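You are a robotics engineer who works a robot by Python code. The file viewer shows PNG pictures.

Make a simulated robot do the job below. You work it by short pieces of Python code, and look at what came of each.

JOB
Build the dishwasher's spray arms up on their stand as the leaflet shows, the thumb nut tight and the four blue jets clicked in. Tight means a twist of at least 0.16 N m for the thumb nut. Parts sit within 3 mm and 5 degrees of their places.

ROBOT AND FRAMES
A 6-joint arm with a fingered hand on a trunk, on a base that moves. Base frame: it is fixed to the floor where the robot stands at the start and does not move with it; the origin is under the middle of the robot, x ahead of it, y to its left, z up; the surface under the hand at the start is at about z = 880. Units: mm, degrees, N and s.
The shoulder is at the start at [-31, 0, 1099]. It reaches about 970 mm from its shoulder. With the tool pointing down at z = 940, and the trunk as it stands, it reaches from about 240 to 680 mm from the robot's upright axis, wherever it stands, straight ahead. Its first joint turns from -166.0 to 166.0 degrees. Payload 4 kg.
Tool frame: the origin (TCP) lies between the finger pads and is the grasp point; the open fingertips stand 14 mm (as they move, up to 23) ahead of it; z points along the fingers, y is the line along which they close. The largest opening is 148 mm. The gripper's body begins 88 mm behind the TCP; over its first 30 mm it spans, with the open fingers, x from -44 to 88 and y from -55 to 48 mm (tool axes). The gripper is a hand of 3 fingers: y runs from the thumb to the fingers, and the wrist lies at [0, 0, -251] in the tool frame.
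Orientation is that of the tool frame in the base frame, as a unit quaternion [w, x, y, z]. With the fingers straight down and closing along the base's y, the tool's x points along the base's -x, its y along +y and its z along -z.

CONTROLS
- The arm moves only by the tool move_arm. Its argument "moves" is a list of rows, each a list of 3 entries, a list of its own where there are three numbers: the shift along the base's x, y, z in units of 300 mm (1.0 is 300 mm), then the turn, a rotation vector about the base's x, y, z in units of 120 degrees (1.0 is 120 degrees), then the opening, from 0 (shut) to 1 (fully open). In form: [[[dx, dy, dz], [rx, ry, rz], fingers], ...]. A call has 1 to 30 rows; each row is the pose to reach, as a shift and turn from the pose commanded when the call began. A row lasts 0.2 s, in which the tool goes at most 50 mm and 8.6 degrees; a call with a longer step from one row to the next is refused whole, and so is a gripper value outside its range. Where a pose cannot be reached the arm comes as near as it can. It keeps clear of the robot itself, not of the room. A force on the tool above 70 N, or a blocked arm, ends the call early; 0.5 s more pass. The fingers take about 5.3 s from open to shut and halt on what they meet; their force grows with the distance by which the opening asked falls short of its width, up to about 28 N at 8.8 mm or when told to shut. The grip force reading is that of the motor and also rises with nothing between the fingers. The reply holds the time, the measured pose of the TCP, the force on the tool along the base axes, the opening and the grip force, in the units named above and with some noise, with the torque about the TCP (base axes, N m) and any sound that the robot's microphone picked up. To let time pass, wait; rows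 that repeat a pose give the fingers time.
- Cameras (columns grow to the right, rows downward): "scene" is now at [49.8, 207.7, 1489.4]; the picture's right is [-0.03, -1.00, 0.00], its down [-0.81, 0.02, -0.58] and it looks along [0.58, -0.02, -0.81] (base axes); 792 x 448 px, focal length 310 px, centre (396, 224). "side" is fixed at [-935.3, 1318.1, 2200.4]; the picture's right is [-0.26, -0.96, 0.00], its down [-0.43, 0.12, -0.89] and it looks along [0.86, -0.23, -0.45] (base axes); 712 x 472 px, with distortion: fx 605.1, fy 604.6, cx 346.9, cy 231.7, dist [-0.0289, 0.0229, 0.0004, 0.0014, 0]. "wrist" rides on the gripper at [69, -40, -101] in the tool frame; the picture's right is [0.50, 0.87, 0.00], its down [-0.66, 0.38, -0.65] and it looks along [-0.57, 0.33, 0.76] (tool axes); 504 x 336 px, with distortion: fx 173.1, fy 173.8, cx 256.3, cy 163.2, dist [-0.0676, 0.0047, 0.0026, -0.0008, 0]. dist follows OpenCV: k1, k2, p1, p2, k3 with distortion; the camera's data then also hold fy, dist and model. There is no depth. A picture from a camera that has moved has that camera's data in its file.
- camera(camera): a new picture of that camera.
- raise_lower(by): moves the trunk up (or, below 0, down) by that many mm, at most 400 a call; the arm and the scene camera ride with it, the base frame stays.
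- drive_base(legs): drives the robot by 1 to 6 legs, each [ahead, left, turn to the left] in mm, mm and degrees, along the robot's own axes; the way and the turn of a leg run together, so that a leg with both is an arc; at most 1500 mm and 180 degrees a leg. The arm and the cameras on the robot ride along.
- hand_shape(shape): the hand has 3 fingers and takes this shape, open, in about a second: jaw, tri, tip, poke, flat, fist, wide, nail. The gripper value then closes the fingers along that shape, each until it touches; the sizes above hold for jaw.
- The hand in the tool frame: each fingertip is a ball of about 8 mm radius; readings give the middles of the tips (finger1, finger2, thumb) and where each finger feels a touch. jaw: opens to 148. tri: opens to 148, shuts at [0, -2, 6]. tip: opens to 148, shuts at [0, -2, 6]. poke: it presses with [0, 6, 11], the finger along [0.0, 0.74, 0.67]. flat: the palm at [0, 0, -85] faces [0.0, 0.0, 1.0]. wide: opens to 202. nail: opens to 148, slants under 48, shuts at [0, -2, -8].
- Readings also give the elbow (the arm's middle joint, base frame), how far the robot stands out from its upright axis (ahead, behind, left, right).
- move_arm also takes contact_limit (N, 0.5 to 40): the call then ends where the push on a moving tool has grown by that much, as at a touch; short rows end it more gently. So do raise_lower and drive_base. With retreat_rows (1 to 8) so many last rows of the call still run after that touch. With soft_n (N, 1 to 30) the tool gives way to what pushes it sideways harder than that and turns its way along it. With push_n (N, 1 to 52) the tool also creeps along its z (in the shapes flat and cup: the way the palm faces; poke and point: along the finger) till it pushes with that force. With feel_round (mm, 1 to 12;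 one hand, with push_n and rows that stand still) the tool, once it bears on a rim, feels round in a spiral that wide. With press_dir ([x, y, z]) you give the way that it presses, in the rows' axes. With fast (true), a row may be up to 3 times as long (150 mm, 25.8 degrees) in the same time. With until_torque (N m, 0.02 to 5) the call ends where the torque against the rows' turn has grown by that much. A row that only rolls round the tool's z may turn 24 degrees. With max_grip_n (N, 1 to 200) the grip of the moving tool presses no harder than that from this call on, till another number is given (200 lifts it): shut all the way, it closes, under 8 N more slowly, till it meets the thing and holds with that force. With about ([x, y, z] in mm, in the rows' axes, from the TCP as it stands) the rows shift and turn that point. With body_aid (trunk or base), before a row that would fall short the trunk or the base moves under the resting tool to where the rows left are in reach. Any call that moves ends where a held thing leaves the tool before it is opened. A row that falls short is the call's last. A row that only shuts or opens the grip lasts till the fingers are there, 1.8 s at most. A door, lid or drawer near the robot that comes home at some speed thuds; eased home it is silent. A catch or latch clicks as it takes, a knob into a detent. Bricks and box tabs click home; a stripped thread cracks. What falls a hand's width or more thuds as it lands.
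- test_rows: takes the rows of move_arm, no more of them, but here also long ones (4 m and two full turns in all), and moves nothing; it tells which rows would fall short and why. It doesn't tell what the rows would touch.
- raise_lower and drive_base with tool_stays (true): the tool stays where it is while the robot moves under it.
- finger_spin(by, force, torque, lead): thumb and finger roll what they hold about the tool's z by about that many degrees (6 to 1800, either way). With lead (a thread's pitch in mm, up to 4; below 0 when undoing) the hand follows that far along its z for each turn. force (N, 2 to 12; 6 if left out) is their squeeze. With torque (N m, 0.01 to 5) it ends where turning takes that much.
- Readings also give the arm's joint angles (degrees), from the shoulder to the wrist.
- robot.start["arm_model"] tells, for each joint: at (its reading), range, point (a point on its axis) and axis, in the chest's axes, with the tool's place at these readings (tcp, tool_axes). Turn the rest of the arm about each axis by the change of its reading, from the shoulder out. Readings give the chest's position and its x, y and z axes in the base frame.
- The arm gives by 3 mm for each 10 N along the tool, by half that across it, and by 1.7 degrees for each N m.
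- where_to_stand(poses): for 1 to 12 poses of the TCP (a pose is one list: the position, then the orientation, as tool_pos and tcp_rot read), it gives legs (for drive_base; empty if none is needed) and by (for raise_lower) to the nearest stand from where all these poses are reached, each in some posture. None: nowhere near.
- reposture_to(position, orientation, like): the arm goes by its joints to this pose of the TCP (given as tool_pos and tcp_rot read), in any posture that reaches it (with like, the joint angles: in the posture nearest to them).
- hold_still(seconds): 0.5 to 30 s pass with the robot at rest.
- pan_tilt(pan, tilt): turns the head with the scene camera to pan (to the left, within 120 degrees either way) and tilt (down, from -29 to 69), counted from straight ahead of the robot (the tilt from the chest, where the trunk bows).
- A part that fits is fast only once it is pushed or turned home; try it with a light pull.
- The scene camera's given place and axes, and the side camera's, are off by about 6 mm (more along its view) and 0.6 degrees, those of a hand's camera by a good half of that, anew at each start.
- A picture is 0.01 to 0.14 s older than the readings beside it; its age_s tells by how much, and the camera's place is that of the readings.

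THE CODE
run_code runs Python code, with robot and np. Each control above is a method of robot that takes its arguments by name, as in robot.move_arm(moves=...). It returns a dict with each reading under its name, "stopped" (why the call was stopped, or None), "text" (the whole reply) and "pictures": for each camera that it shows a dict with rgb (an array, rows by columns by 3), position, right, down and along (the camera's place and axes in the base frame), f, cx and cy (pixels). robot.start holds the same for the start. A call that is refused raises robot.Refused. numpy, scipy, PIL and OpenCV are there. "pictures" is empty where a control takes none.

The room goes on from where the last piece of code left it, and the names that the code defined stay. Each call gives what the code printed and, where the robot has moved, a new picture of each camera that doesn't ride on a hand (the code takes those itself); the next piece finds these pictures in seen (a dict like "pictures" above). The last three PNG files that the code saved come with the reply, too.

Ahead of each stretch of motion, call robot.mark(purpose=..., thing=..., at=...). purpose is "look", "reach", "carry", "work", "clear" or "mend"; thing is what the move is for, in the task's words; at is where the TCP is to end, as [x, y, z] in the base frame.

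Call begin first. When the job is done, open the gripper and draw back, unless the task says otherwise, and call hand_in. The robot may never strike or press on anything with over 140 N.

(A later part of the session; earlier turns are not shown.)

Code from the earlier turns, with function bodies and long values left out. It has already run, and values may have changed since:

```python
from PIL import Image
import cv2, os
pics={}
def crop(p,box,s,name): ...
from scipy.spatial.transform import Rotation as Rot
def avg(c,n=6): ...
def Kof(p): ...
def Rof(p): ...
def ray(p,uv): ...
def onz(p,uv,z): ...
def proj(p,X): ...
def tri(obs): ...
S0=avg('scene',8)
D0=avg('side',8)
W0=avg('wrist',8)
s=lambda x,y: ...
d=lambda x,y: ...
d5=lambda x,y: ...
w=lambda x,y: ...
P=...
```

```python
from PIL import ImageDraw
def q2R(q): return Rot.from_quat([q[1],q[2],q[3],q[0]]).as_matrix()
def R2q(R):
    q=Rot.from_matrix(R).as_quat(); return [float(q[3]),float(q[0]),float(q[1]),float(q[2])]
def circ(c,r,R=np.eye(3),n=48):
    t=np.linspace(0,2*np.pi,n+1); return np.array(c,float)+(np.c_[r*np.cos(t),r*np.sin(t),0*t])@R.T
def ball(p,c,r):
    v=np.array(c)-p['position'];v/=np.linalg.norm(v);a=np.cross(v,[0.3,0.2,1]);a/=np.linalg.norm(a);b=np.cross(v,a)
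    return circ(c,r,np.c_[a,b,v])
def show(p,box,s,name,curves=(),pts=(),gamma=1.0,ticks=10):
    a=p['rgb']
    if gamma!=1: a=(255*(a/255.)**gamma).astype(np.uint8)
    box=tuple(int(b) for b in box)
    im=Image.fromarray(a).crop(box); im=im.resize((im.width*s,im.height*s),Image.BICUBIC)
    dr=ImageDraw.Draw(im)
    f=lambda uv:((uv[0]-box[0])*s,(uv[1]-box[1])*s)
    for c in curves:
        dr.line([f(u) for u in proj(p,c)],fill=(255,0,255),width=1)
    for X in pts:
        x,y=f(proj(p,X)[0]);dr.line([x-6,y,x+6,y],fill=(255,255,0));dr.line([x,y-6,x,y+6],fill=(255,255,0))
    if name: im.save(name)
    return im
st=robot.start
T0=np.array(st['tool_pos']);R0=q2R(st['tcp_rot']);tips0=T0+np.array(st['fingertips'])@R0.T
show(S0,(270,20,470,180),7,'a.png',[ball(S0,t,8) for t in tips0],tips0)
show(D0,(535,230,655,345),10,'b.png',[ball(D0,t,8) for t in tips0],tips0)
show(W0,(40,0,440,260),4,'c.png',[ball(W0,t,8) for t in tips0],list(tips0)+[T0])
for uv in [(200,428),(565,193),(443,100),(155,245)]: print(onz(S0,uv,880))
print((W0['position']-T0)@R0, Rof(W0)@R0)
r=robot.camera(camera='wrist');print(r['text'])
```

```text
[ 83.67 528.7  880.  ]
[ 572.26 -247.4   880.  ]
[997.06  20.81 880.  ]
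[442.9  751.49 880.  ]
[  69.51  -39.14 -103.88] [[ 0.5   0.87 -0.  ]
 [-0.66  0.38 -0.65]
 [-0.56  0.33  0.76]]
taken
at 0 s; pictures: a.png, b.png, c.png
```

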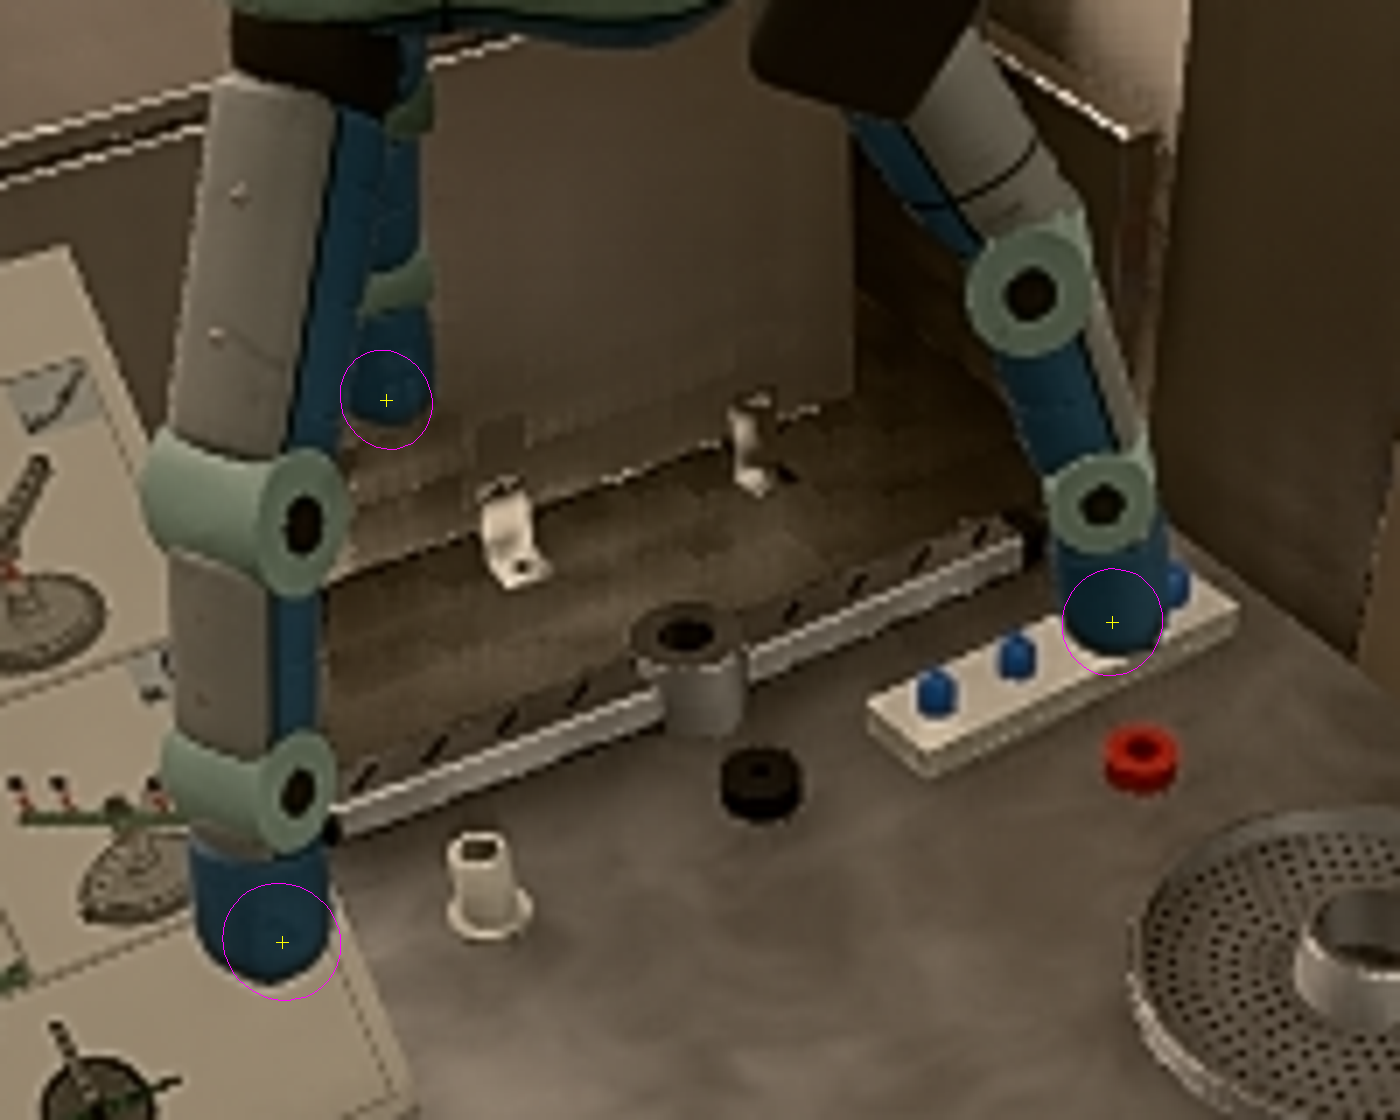

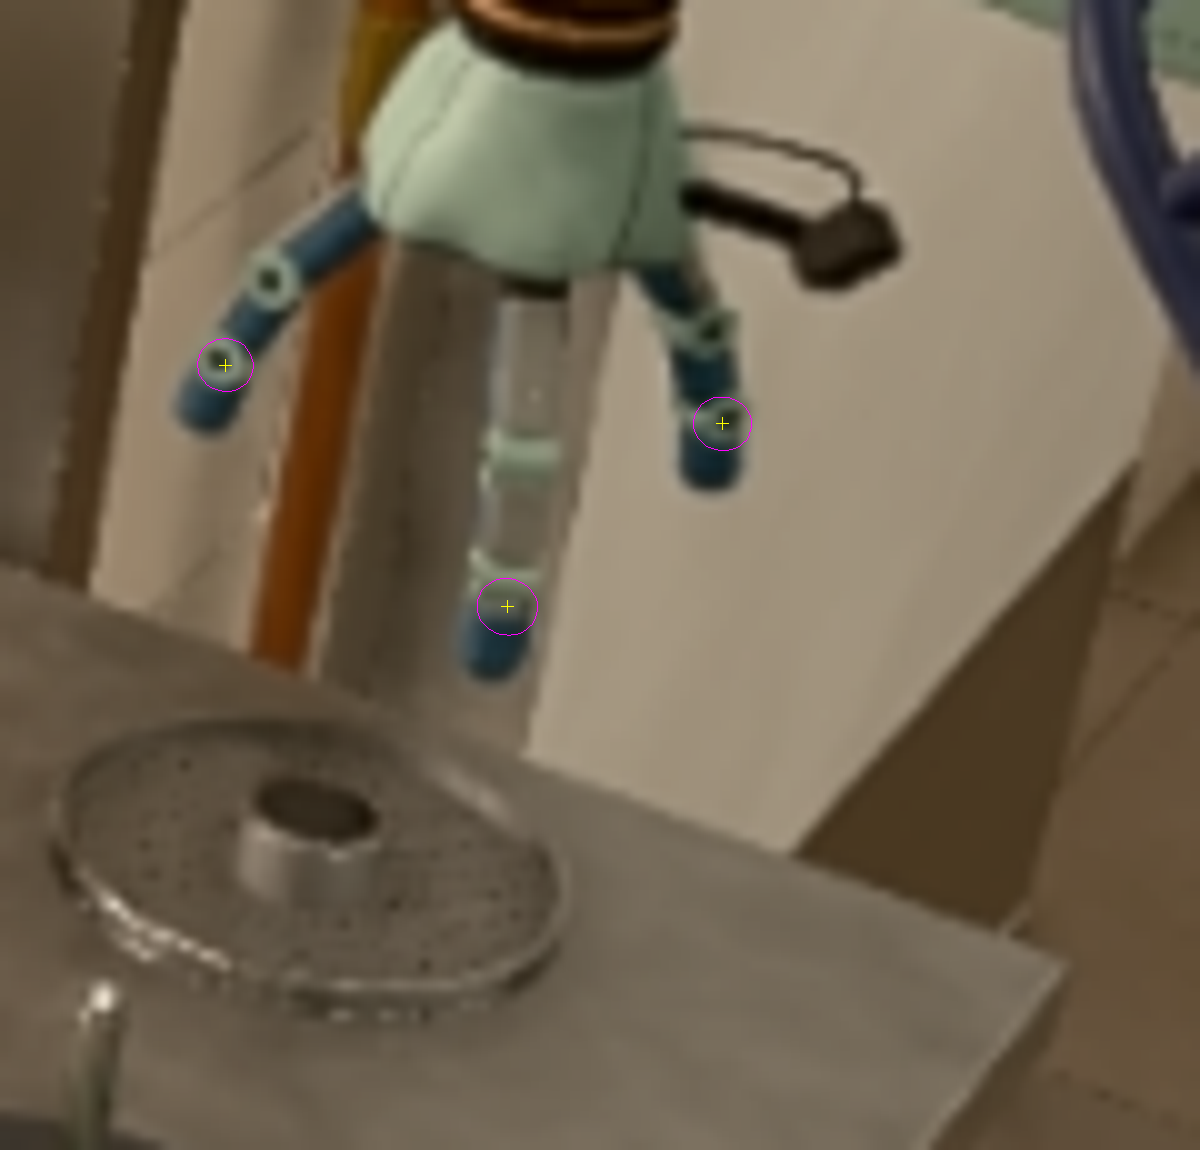

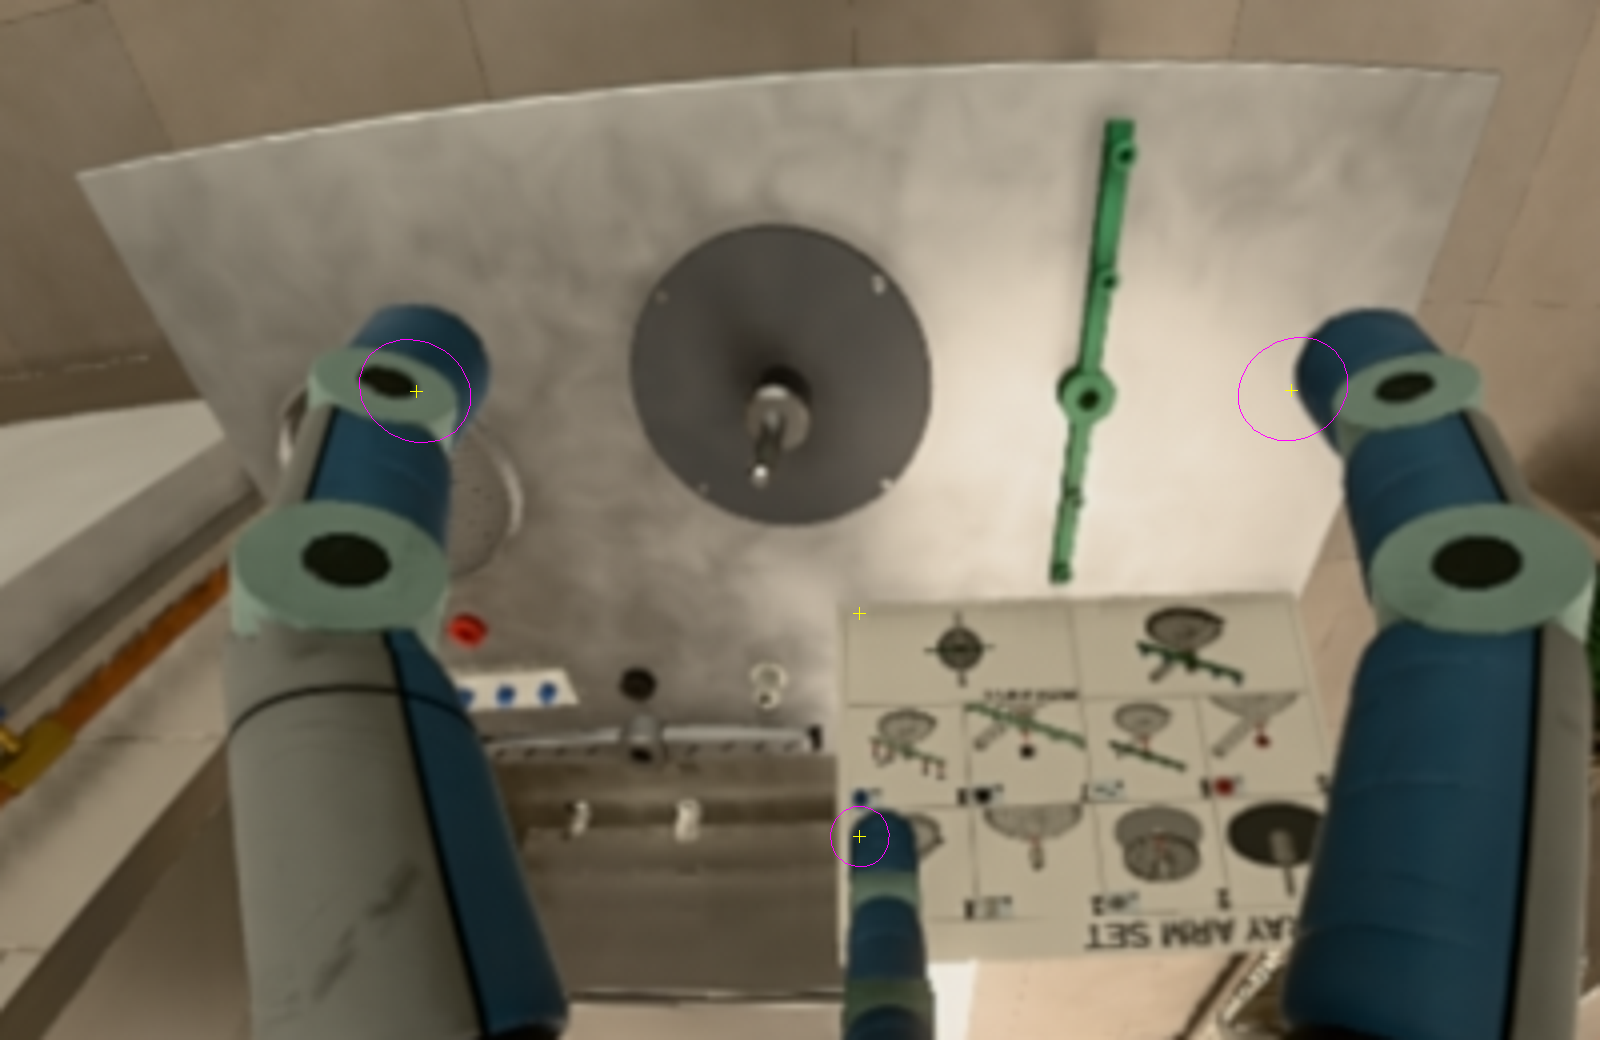

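```python
from scipy.optimize import least_squares
def Rz(a): return Rot.from_euler('z',a,degrees=True).as_matrix()
RD=np.diag([-1.,1,-1])
def Rt(yaw): return Rz(yaw)@RD
def pose(p,yaw): return [float(x) for x in p]+R2q(Rt(yaw))
pts=[(705,-10,905),(735,350,905),(870,272,915),(830,72,895),(805,240,895),(935,48,905),(365,432,900),(483,243,1060),(483,243,915),(560,120,1010),(405,365,1010)]
r=robot.where_to_stand(poses=[pose(p,0) for p in pts]);print(r)
r=robot.where_to_stand(poses=[pose(p,0) for p in pts[:1]+pts[7:9]]);print(r)
r=robot.where_to_stand(poses=[pose(p,0) for p in pts[:5]+pts[6:9]]);print(r)
for p in pts[:6]:
    print(p,robot.test_rows(moves=[[list((np.array(p)-T0)/300),[0,0,0],1]])['text'])
crop(D0,(520,150,712,472),4,'a.png')
crop(S0,(380,260,792,448),3,'b.png')
```

```text
{'stopped': None, 'text': 'legs: [[375.0, 75.0, 0.0], [0.0, 0.0, 30.0]]\nby: -100.0', 'legs': [[375.0, 75.0, 0.0], [0.0, 0.0, 30.0]], 'by': -100.0, 'pictures': {}}
{'stopped': None, 'text': 'legs: [[150.0, 0.0, 0.0]]\nby: 0.0', 'legs': [[150.0, 0.0, 0.0]], 'by': 0.0, 'pictures': {}}
{'stopped': None, 'text': 'legs: [[300.0, 0.0, 0.0]]\nby: 0.0', 'legs': [[300.0, 0.0, 0.0]], 'by': 0.0, 'pictures': {}}
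(705, -10, 905) would fall short: row 1 (row 1: the arm is stretched; short by 21.0 mm and 0.0 degrees; the last pose is in reach with the trunk moved by 50.0 mm; with body_aid the robot looks for a place from which the rows are in reach)
fingertips at the last pose, as now bent (base frame): [[633.0, 31.0, 900.0], [775.0, 31.0, 900.0], [704.0, -92.0, 900.0]]
(735, 350, 905) would fall short: row 1 (row 1: the arm is stretched; short by 203.0 mm and 0.0 degrees; no clear posture reaches the last pose from here; it does with the base 200.0 mm ahead and 0.0 to the left; with body_aid the robot looks for a place from which the rows are in reach)
fingertips at the last pose, as now bent (base frame): [[663.0, 391.0, 900.0], [805.0, 391.0, 900.0], [734.0, 268.0, 900.0]]
(870, 272, 915) would fall short: row 1 (row 1: the arm is stretched; short by 342.0 mm and 0.0 degrees; no clear posture reaches the last pose from here; it does with the base 300.0 mm ahead and 0.0 to the left; with body_aid the robot looks for a place from which the rows are in reach)
fingertips at the last pose, as now bent (base frame): [[798.0, 313.0, 910.0], [940.0, 313.0, 910.0], [869.0, 190.0, 910.0]]
(830, 72, 895) would fall short: row 1 (row 1: the arm is stretched; short by 235.0 mm and 0.0 degrees; no clear posture reaches the last pose from here; it does with the base 200.0 mm ahead and 0.0 to the left; with body_aid the robot looks for a place from which the rows are in reach)
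fingertips at the last pose, as now bent (base frame): [[758.0, 113.0, 890.0], [900.0, 113.0, 890.0], [829.0, -10.0, 890.0]]
(805, 240, 895) would fall short: row 1 (row 1: the arm is stretched; short by 244.0 mm and 0.0 degrees; no clear posture reaches the last pose from here; it does with the base 300.0 mm ahead and 0.0 to the left; with body_aid the robot looks for a place from which the rows are in reach)
fingertips at the last pose, as now bent (base frame): [[733.0, 281.0, 890.0], [875.0, 281.0, 890.0], [804.0, 158.0, 890.0]]
(935, 48, 905) would fall short: row 1 (row 1: the arm is stretched; short by 378.0 mm and 0.0 degrees; no clear posture reaches the last pose from here; it does with the base 300.0 mm ahead and 0.0 to the left; with body_aid the robot looks for a place from which the rows are in reach)
fingertips at the last pose, as now bent (base frame): [[863.0, 89.0, 900.0], [1005.0, 89.0, 900.0], [934.0, -34.0, 900.0]]
at 0 s; pictures: scene, side, a.png, b.png
```

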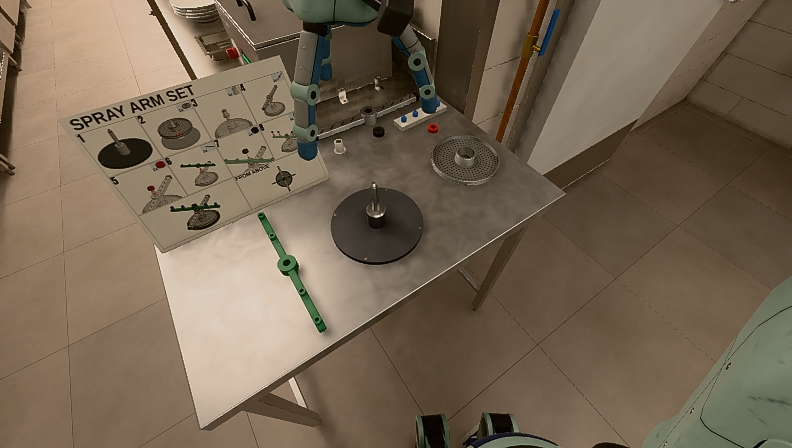

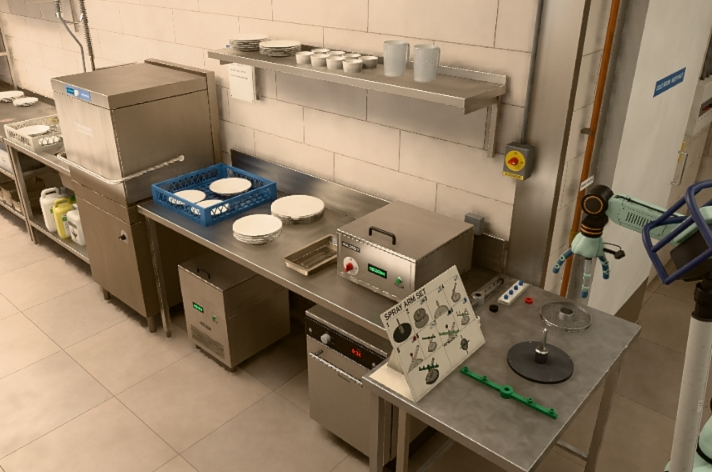

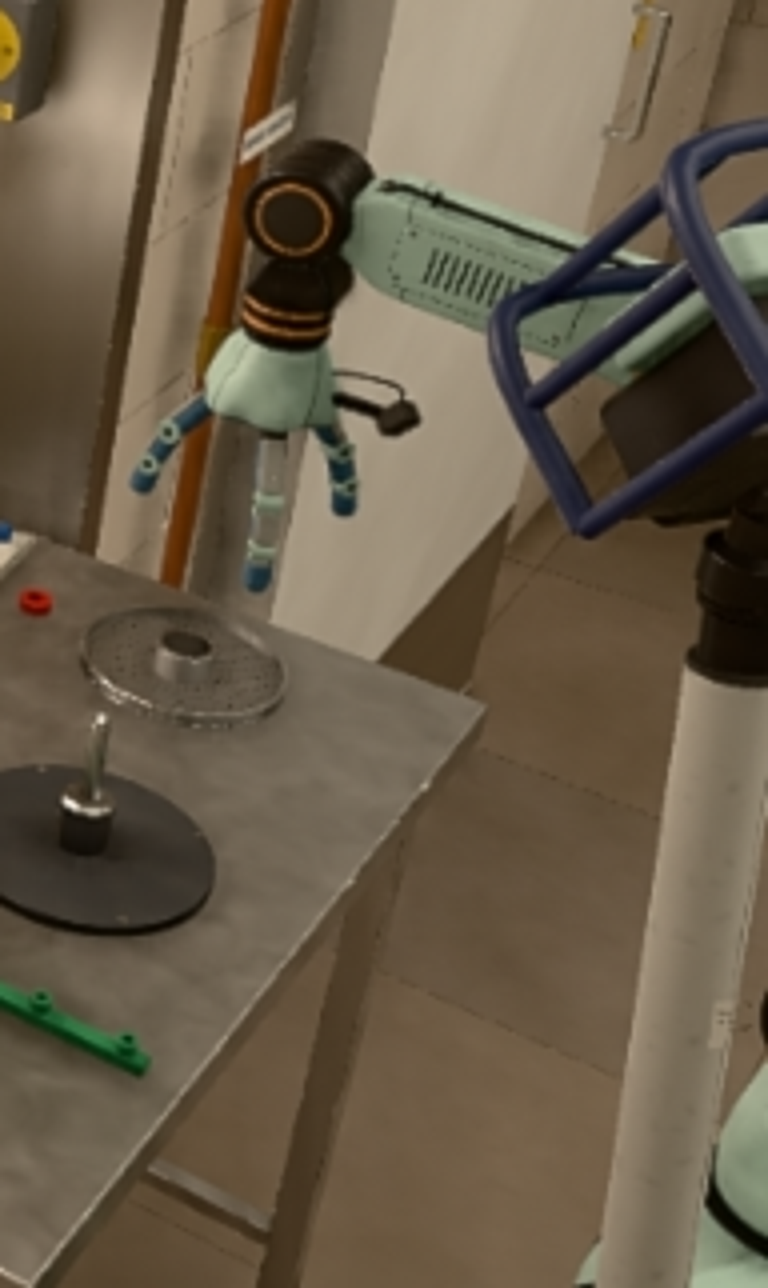

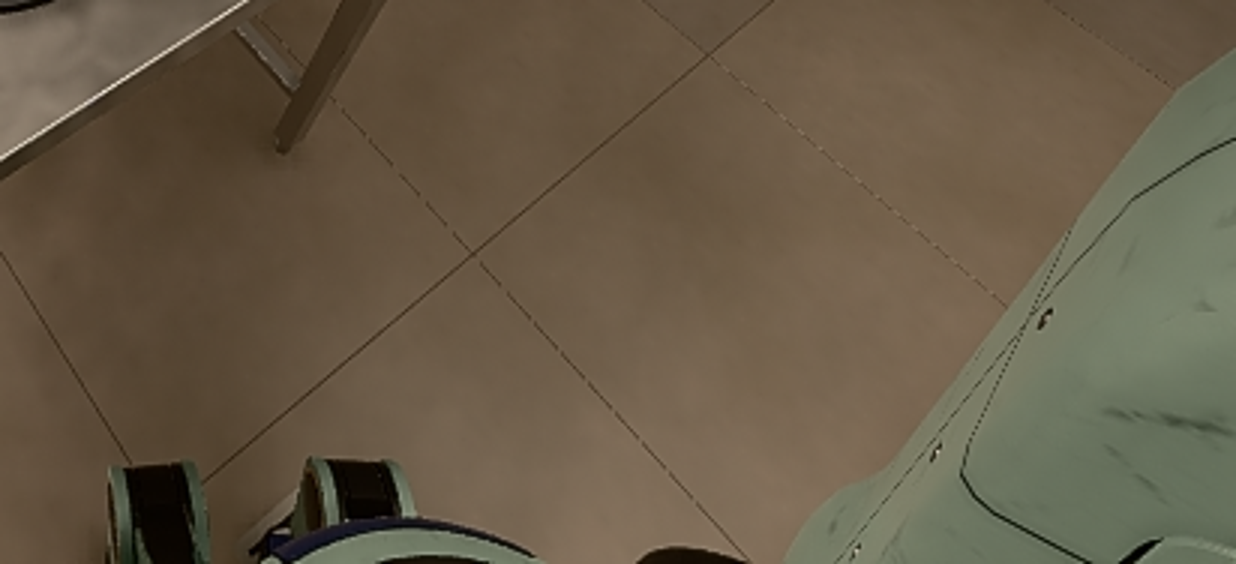

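```python
robot.mark(purpose='look',thing='table edge and stand',at=[356,245,1287])
r=robot.pan_tilt(pan=-12,tilt=67);print(r['text'])
S1=avg('scene',6);print({k:v for k,v in S1.items() if k!='rgb'})
W1=avg('wrist',2);print({k:v for k,v in W1.items() if k!='rgb'})
cs=[np.array([[x,-300,870],[x,300,870]]) for x in (0,50,100,150)]+[np.array([[-80,0,870],[200,0,870]])]
show(S1,(0,0,792,448),2,'a.png')
show(S1,(300,260,700,448),4,'b.png',cs)
```

```text
time: 1.1
tool_pos: [356.2, 244.6, 1287.3]
tcp_rot: [0.002, 0.001, 1.0, 0.0]
ft_force: [-0.1, 0.7, -0.5]
torque: [-0.02, -0.04, 0.01]
finger_gap: 147.9
finger_force: 0.1
shape: jaw
fingertips: [[71.3, 40.2, 5.7], [-70.7, 40.6, 6.6], [-0.1, -82.8, 5.8]]
joint angles: [-38.0, 5.4, 0.0, 69.8, -5.5, 97.7, -53.1]
elbow: [85.7, 44.0, 1453.4]
trunk travel left (down, up): [-251.0, 66.0]
robot x, y, heading: [2.8, -0.9, 0.1]
stands out: [438.0, 292.0, 344.0, 260.0]
chest position: [-59.8, 0.5, 1103.8]
chest axes: [[0.9882, 0.0, -0.1535], [0.0, 1.0, 0.0], [0.1535, 0.0, 0.9882]]
head pan, tilt: [-12.1, 66.9]
{'position': array([  33. ,  197.3, 1474.4]), 'right': array([-0.21, -0.98,  0.  ]), 'down': array([-0.9 ,  0.19, -0.39]), 'along': array([ 0.38, -0.08, -0.92]), 'f': 310.4, 'cx': 396.0, 'cy': 224.0, 'age_s': 0.055}
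{'position': array([ 286.2,  205.6, 1390.9]), 'right': array([-0.5 ,  0.87, -0.  ]), 'down': array([0.65, 0.38, 0.66]), 'along': array([ 0.57,  0.33, -0.76]), 'f': 173.1, 'cx': 256.3, 'cy': 163.2, 'fy': 173.8, 'dist': array([-0.07,  0.  ,  0.  , -0.  ,  0.  ]), 'model': 'radial', 'age_s': 0.03}
at 1 s; pictures: scene, side, a.png, b.png
```

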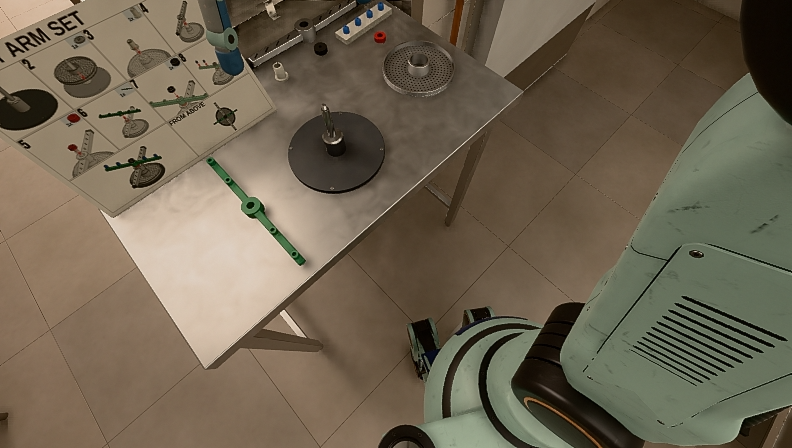

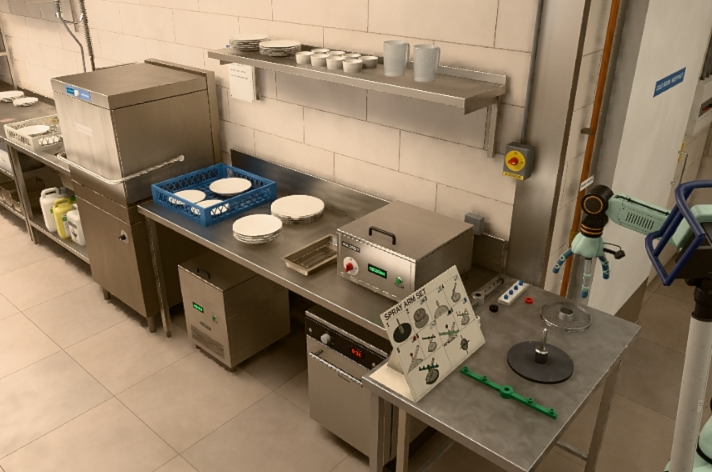

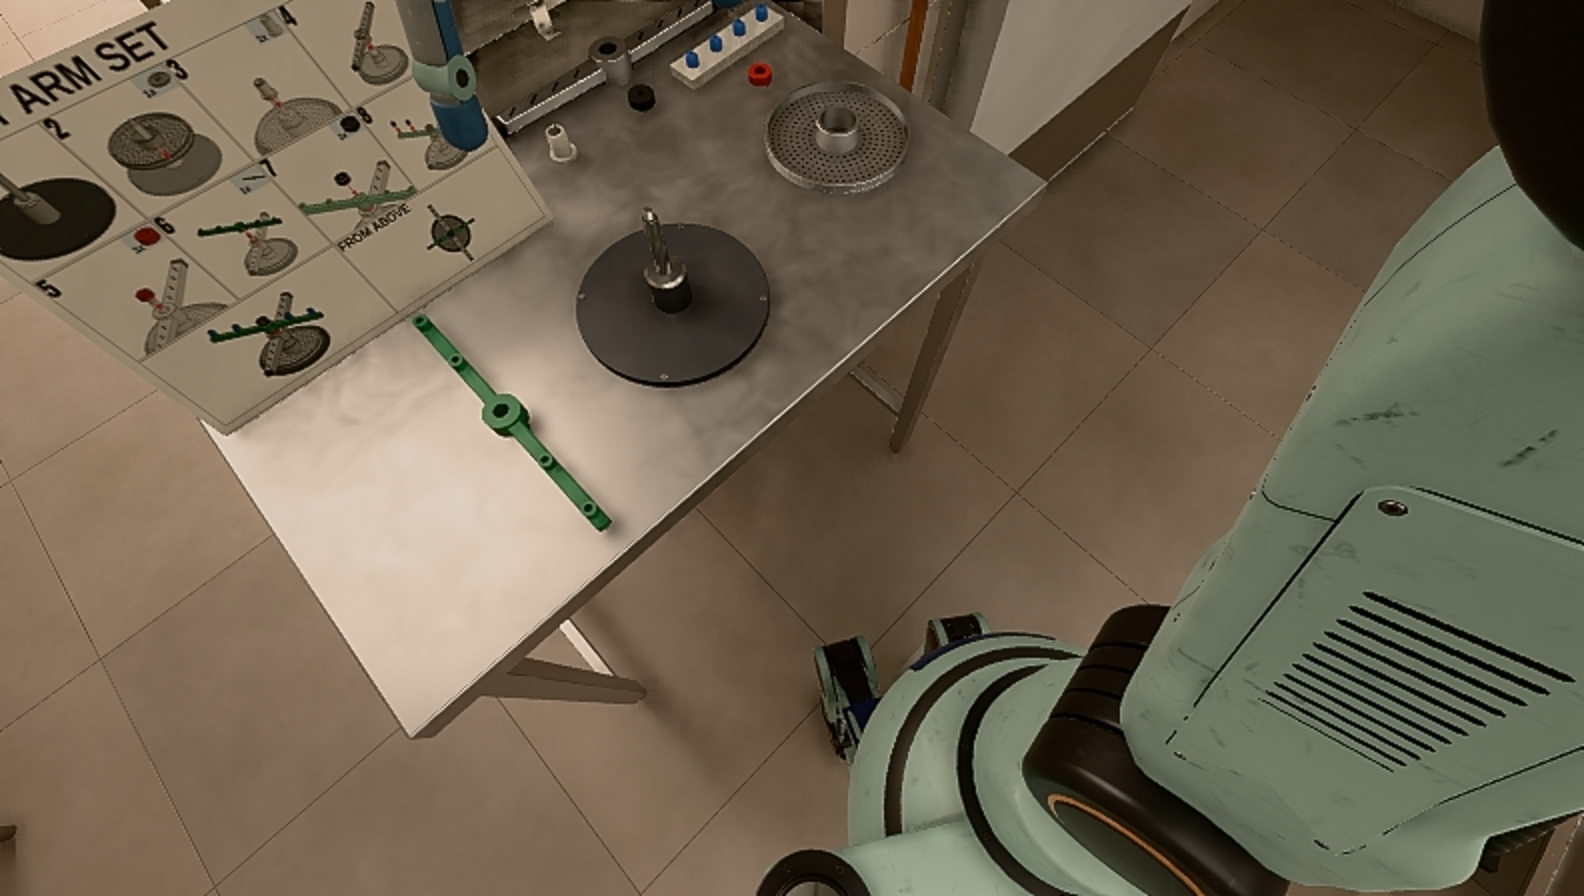

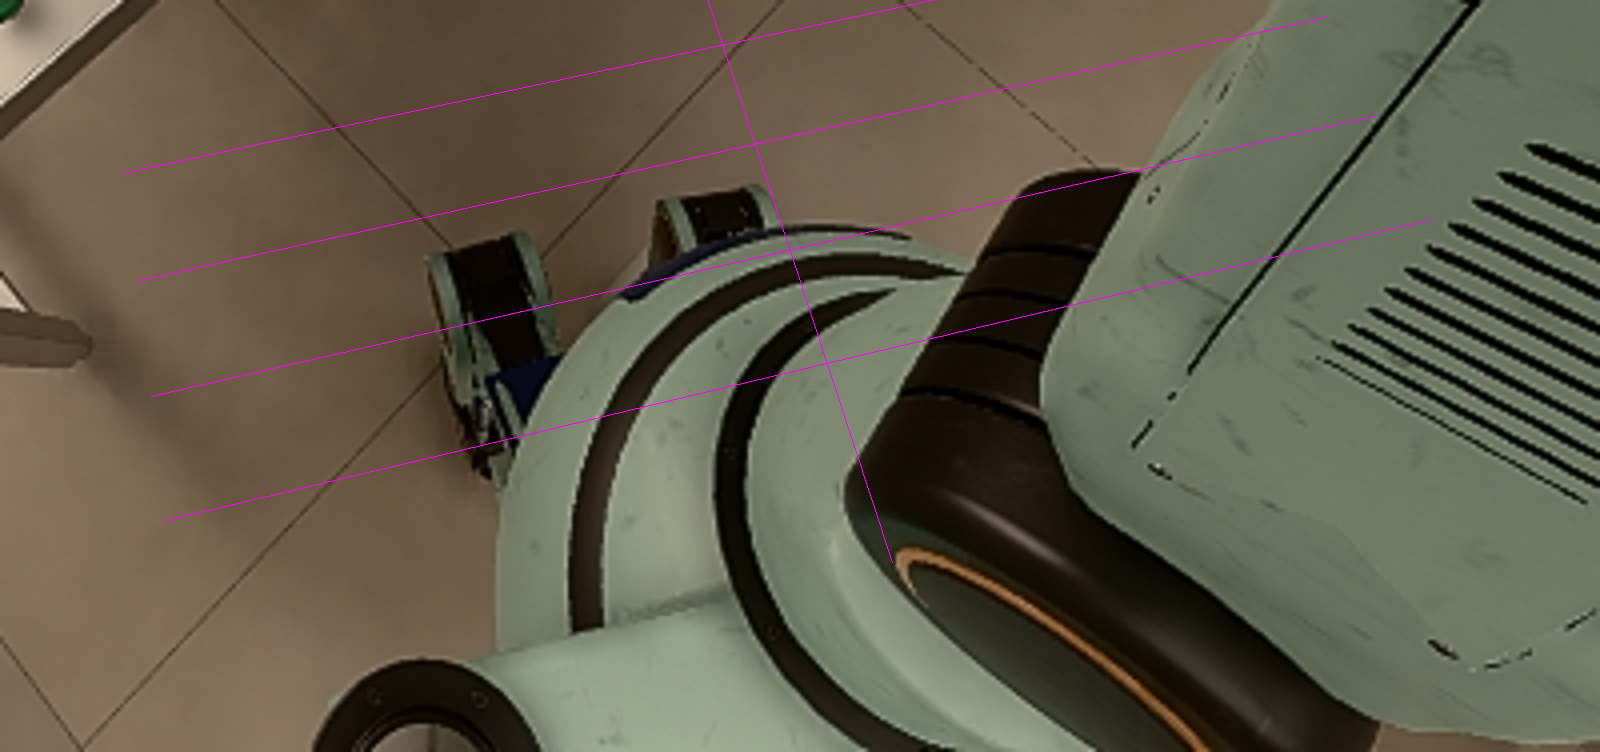

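```python
show(S1,(240,0,400,100),9,'a.png')
show(S1,(280,30,465,200),8,'b.png')
show(S1,(190,145,320,280),9,'c.png')
```

```text
at 1 s; pictures: a.png, b.png, c.png
```

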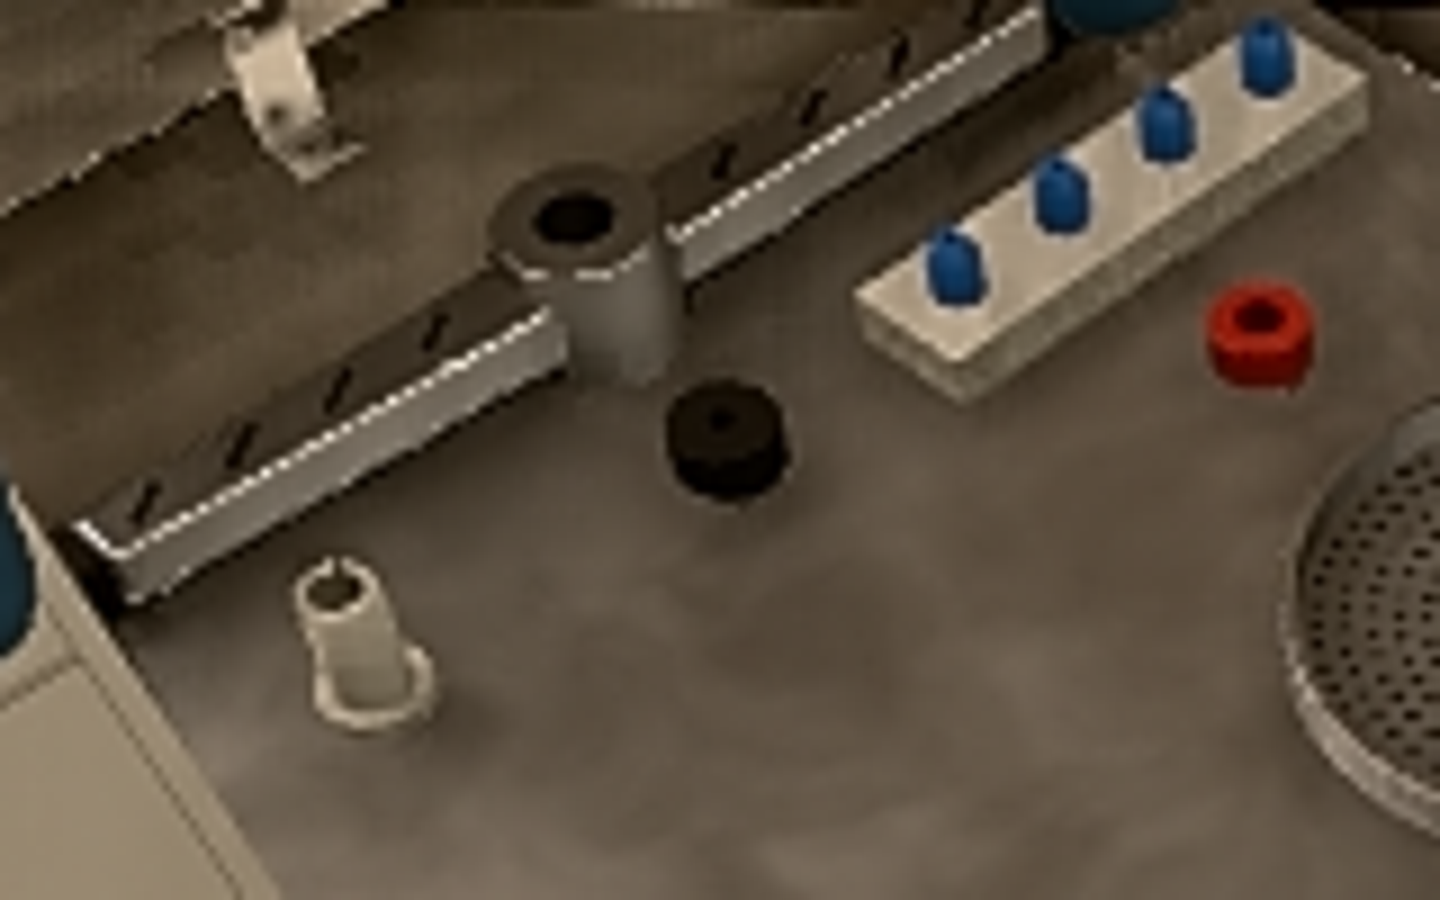

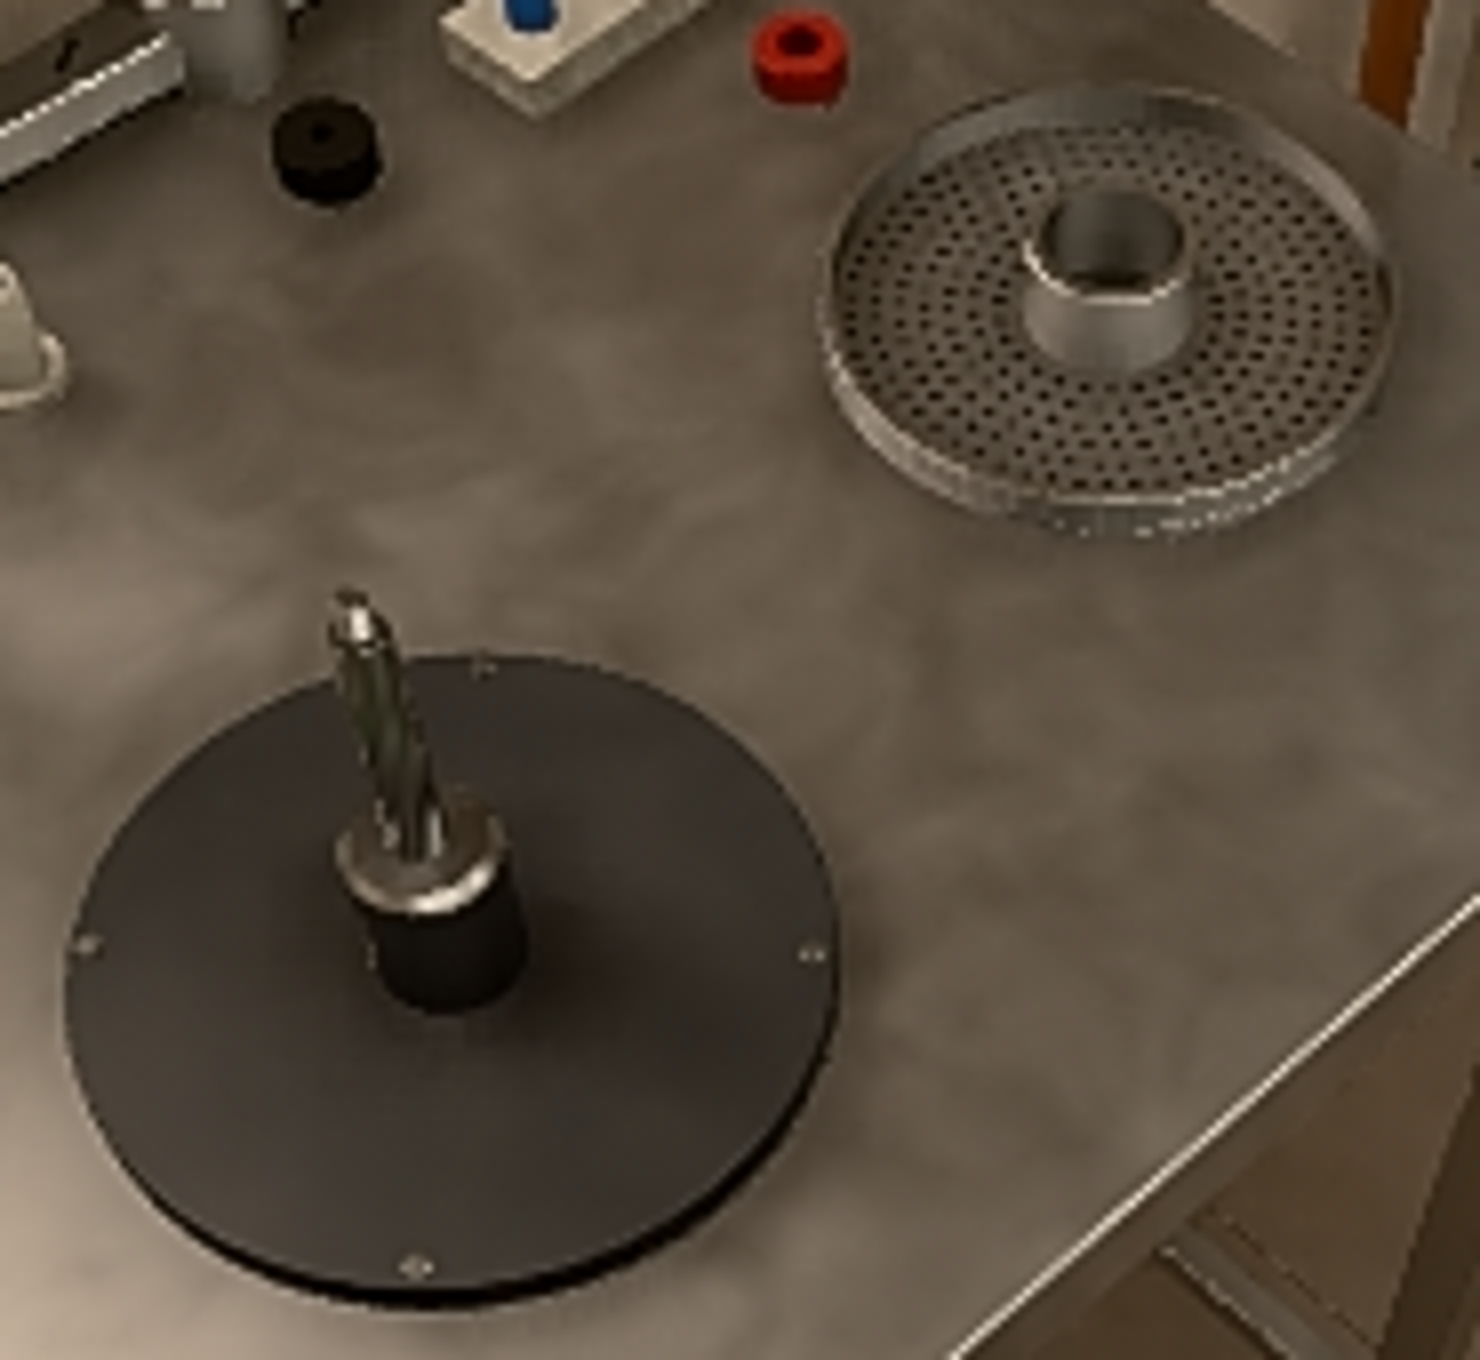

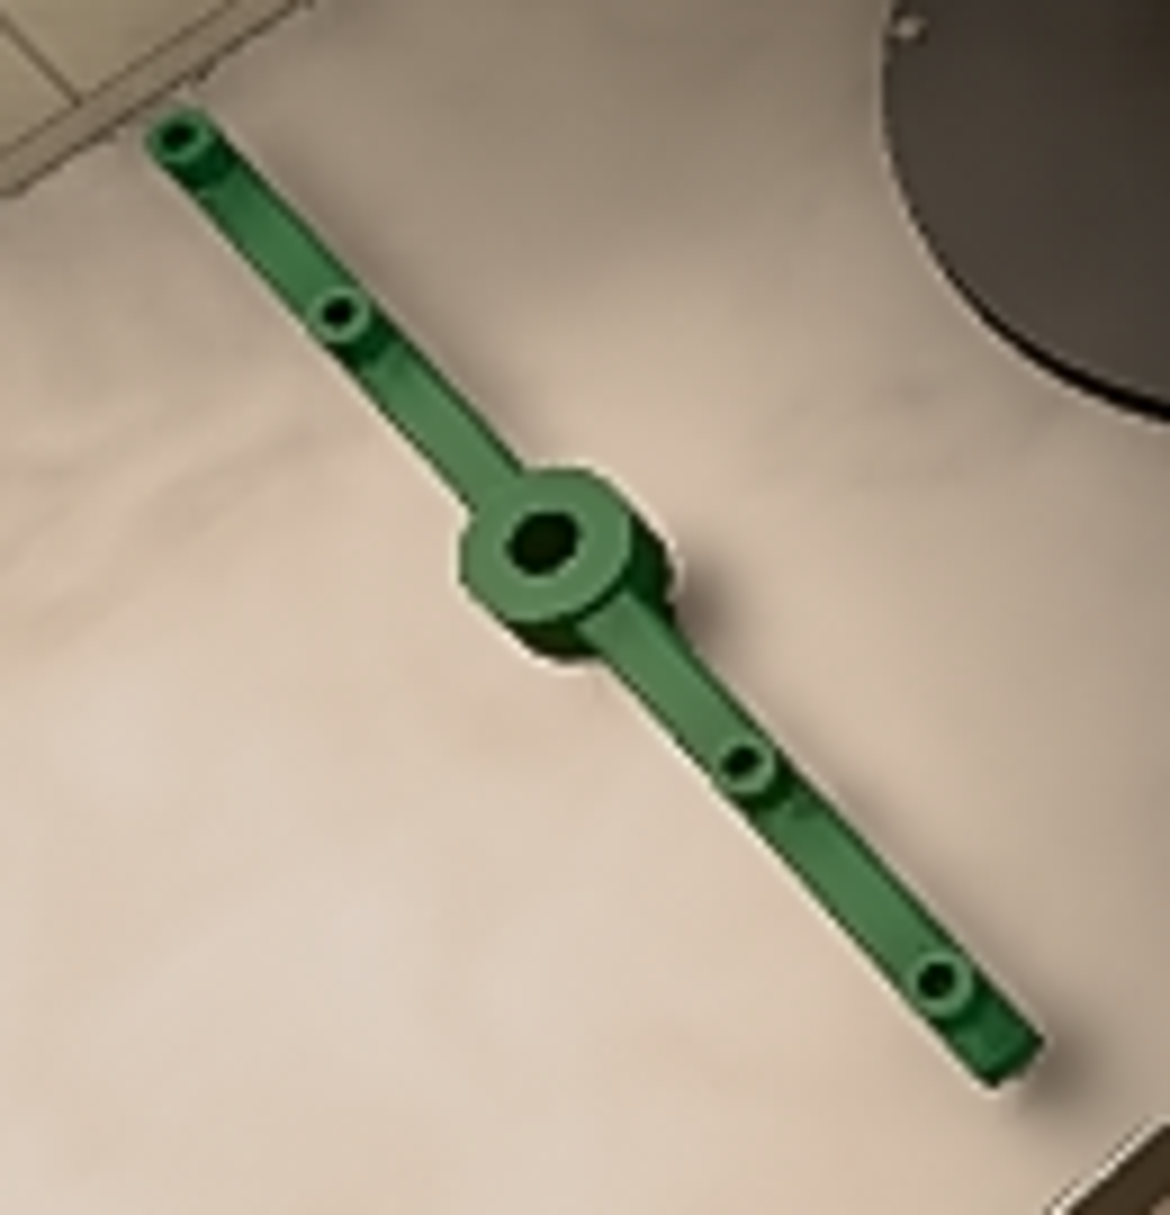

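```python
PIC={'S0':(S0,'scene'),'S1':(S1,'scene'),'D0':(D0,'side'),'W0':(W0,'wrist')}
OBS=[]
def add(pic,x0,y0,s,sig=0.35,**k):
    for n,(x,y) in k.items(): OBS.append((pic,n,np.array([x0+x/s,y0+y/s]),sig))
add('S0',300,80,6,A=(210,805),B=(519,657),C=(718,887),D=(394,1071),strn=(995,436))
add('S0',310,85,10,red=(1231,420),nut=(686,451),steel=(580,257),bush=(284,564),rk1=(918,425),rk2=(838,357),rk3=(1370,213))
add('S0',240,200,9,g1=(186,135),g2=(287,317),gh=(420,563),g3=(555,817),g4=(693,1076))
add('S1',240,0,9,red=(1260,317),nut=(720,419),steel=(574,217),bush=(335,590),rk1=(955,365),rk2=(853,294),rk3=(1368,78),j1=(956,267),j2=(1062,195),j3=(1166,124),j4=(1267,57))
add('S1',280,30,8,A=(87,943),B=(482,665),C=(812,954),D=(415,1267),strn=(1112,238),tip=(349,603))
add('S1',190,145,9,g1=(177,135),g2=(339,311),gh=(543,543),g3=(742,762),g4=(937,980))
add('D0',460,265,9,A=(455,867),B=(635,695),C=(988,843),D=(815,1031),tip=(768,572),red=(620,305),nut=(305,376),steel=(163,267),strn=(958,413),j1=(414,286),j2=(459,245),j3=(504,203),j4=(549,162),gh=(421,1118),g1=(52,928),g2=(222,1011))
add('D0',360,250,5,0.5,g3=(852,748),g4=(960,801),c2=(1410,385),l1=(627,458),l2=(277,765),l3=(473,73),l4=(97,323))
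add('S0',50,45,5,0.5,l1=(1397,663),l2=(566,1041),l3=(1147,50),l4=(36,372))
add('W0',130,10,7,A=(920,778),B=(598,786),C=(527,447),D=(907,427),tip=(699,767),gh=(1275,627),g4=(1340,201),g3=(1311,421),g2=(1247,803),steel=(491,1250),bush=(709,1151),j1=(328,1141),j2=(255,1144),red=(186,1038))
add('W0',40,0,4,0.6,c2=(76,176),c1=(1499,73))
add('S1',0,0,2,0.6,c1=(412,738),c2=(1046,183))
add('S0',0,0,1,0.8,c1=(200.5,428.5),c2=(565,193.5))
add('W0',40,0,4,1.5,f0_0=(1360,364),f0_1=(882,840),f0_2=(424,362))
add('S0',270,20,7,1.0,f0_0=(262,920),f0_1=(388,380),f0_2=(1112,600))
add('D0',535,230,10,0.5,f0_0=(493,651),f0_1=(207,405),f0_2=(710,461))
FIX={'f0_%d'%i:(tips0[i],2.0) for i in range(3)}
OFF={c:np.zeros(6) for c in ['scene','side','wrist']}
def corr(p,c,off=None):
    o=OFF[c] if off is None else off
    R=Rof(p);U,_,Vt=np.linalg.svd(R);R=U@Vt
    q=dict(p);q['position']=np.array(p['position'])+R.T@o[:3]
    Rn=Rot.from_rotvec(np.radians(o[3:6])).as_matrix()@R
    q['right'],q['down'],q['along']=Rn;return q
SAMEZ=[['A','B','C','D'],['c1','c2'],['j1','j2','j3','j4'],['rk1','rk2','rk3'],['l1','l2'],['l3','l4']]
PT={}
def extra(X):
    e=[(X['c1'][2]-880)/6]
    c=(X['A']+X['B']+X['C']+X['D'])/4
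    e+=list((X['tip']-c)[:2]/0.2)
    return e
def BA(verbose=True):
    names=sorted({o[1] for o in OBS});cams=['scene','side','wrist']
    for n in names:
        if n not in PT:
            ob=[(corr(*PIC[o[0]]),o[2]) for o in OBS if o[1]==n]
            PT[n]=FIX[n][0].copy() if n in FIX else (tri(ob)[0] if len(ob)>1 else onz(*ob[0],900))
    x0=np.r_[np.concatenate([OFF[c] for c in cams]),np.concatenate([PT[n] for n in names])]
    byp={k:[o for o in OBS if o[0]==k] for k in PIC}
    def f(x,det=False):
        off={c:x[6*i:6*i+6] for i,c in enumerate(cams)};X={n:x[18+3*i:21+3*i] for i,n in enumerate(names)}
        e=[];D={}
        for k,os_ in byp.items():
            if not os_: continue
            p,c=PIC[k];q=corr(p,c,off[c]);r=proj(q,[X[o[1]] for o in os_])-np.array([o[2] for o in os_])
            D[k]={o[1]:rr for o,rr in zip(os_,r)}
            e+=list((r/np.array([o[3] for o in os_])[:,None]).ravel())
        if det: return D
        for c in cams: e+=list(off[c]/(np.array([4,4,9,.4,.4,.4])*(0.6 if c=='wrist' else 1)))
        for n,(v,sg) in FIX.items():
            if n in X: e+=list((X[n]-v)/sg)
        for g in SAMEZ:
            z=np.array([X[n][2] for n in g]);e+=list((z-z.mean())/0.2)
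        return np.array(e+extra(X))
    s_=least_squares(f,x0,loss='soft_l1',f_scale=2,x_scale='jac')
    for i,c in enumerate(cams): OFF[c]=s_.x[6*i:6*i+6]
    for i,n in enumerate(names): PT[n]=s_.x[18+3*i:21+3*i]
    print(OFF,s_.cost)
    for k,dd in f(s_.x,True).items():
        print(k,'rms',np.sqrt(np.mean([v@v for v in dd.values()])).round(2),{n:v for n,v in dd.items() if np.linalg.norm(v)>0.9})
    if verbose:
        for n in names: print(n,PT[n])
BA()
```

```text
{'scene': array([1.84, 2.59, 1.25, 0.06, 0.27, 0.24]), 'side': array([ 0.92, -1.46,  4.36, -0.42, -0.16, -0.25]), 'wrist': array([-4.4 ,  1.82,  5.56, -0.01,  0.22, -0.03])} 25.291716072780385
S0 rms 0.29 {}
S1 rms 0.21 {}
D0 rms 0.31 {}
W0 rms 0.39 {'g2': array([0.58, 0.72]), 'f0_1': array([-0.37, -0.84])}
A [507.37 343.59 889.54]
B [584.46 219.32 889.51]
C [461.94 141.69 889.54]
D [383.9  265.2  889.53]
bush [753.45 353.9  907.63]
c1 [ 78.46 528.2  873.26]
c2 [ 573.87 -247.    873.25]
f0_0 [ 283.49  286.71 1281.83]
f0_1 [ 427.34  285.7  1280.98]
f0_2 [ 355.42  161.94 1282.03]
g1 [497.68 514.87 905.5 ]
g2 [439.37 475.96 905.16]
g3 [303.98 389.01 906.62]
g4 [245.37 351.15 906.45]
gh [371.3  432.5  900.84]
j1 [866.02 163.81 896.96]
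j2 [891.45 127.04 896.96]
j3 [918.11  89.68 896.96]
j4 [943.7   52.42 896.97]
l1 [638.73 370.9  880.65]
l2 [413.44 723.3  880.6 ]
l3 [ 767.02  451.21 1141.7 ]
l4 [ 541.74  806.43 1141.72]
nut [819.04 241.41 893.56]
red [839.88  74.93 886.17]
rk1 [841.2  169.98 884.15]
rk2 [877.89 195.31 884.15]
rk3 [947.29  19.14 884.15]
steel [892.93 273.75 910.  ]
strn [701.78  -1.52 905.12]
tip [ 484.44  242.45 1020.92]
at 1 s; pictures: none, as the robot has not moved
```

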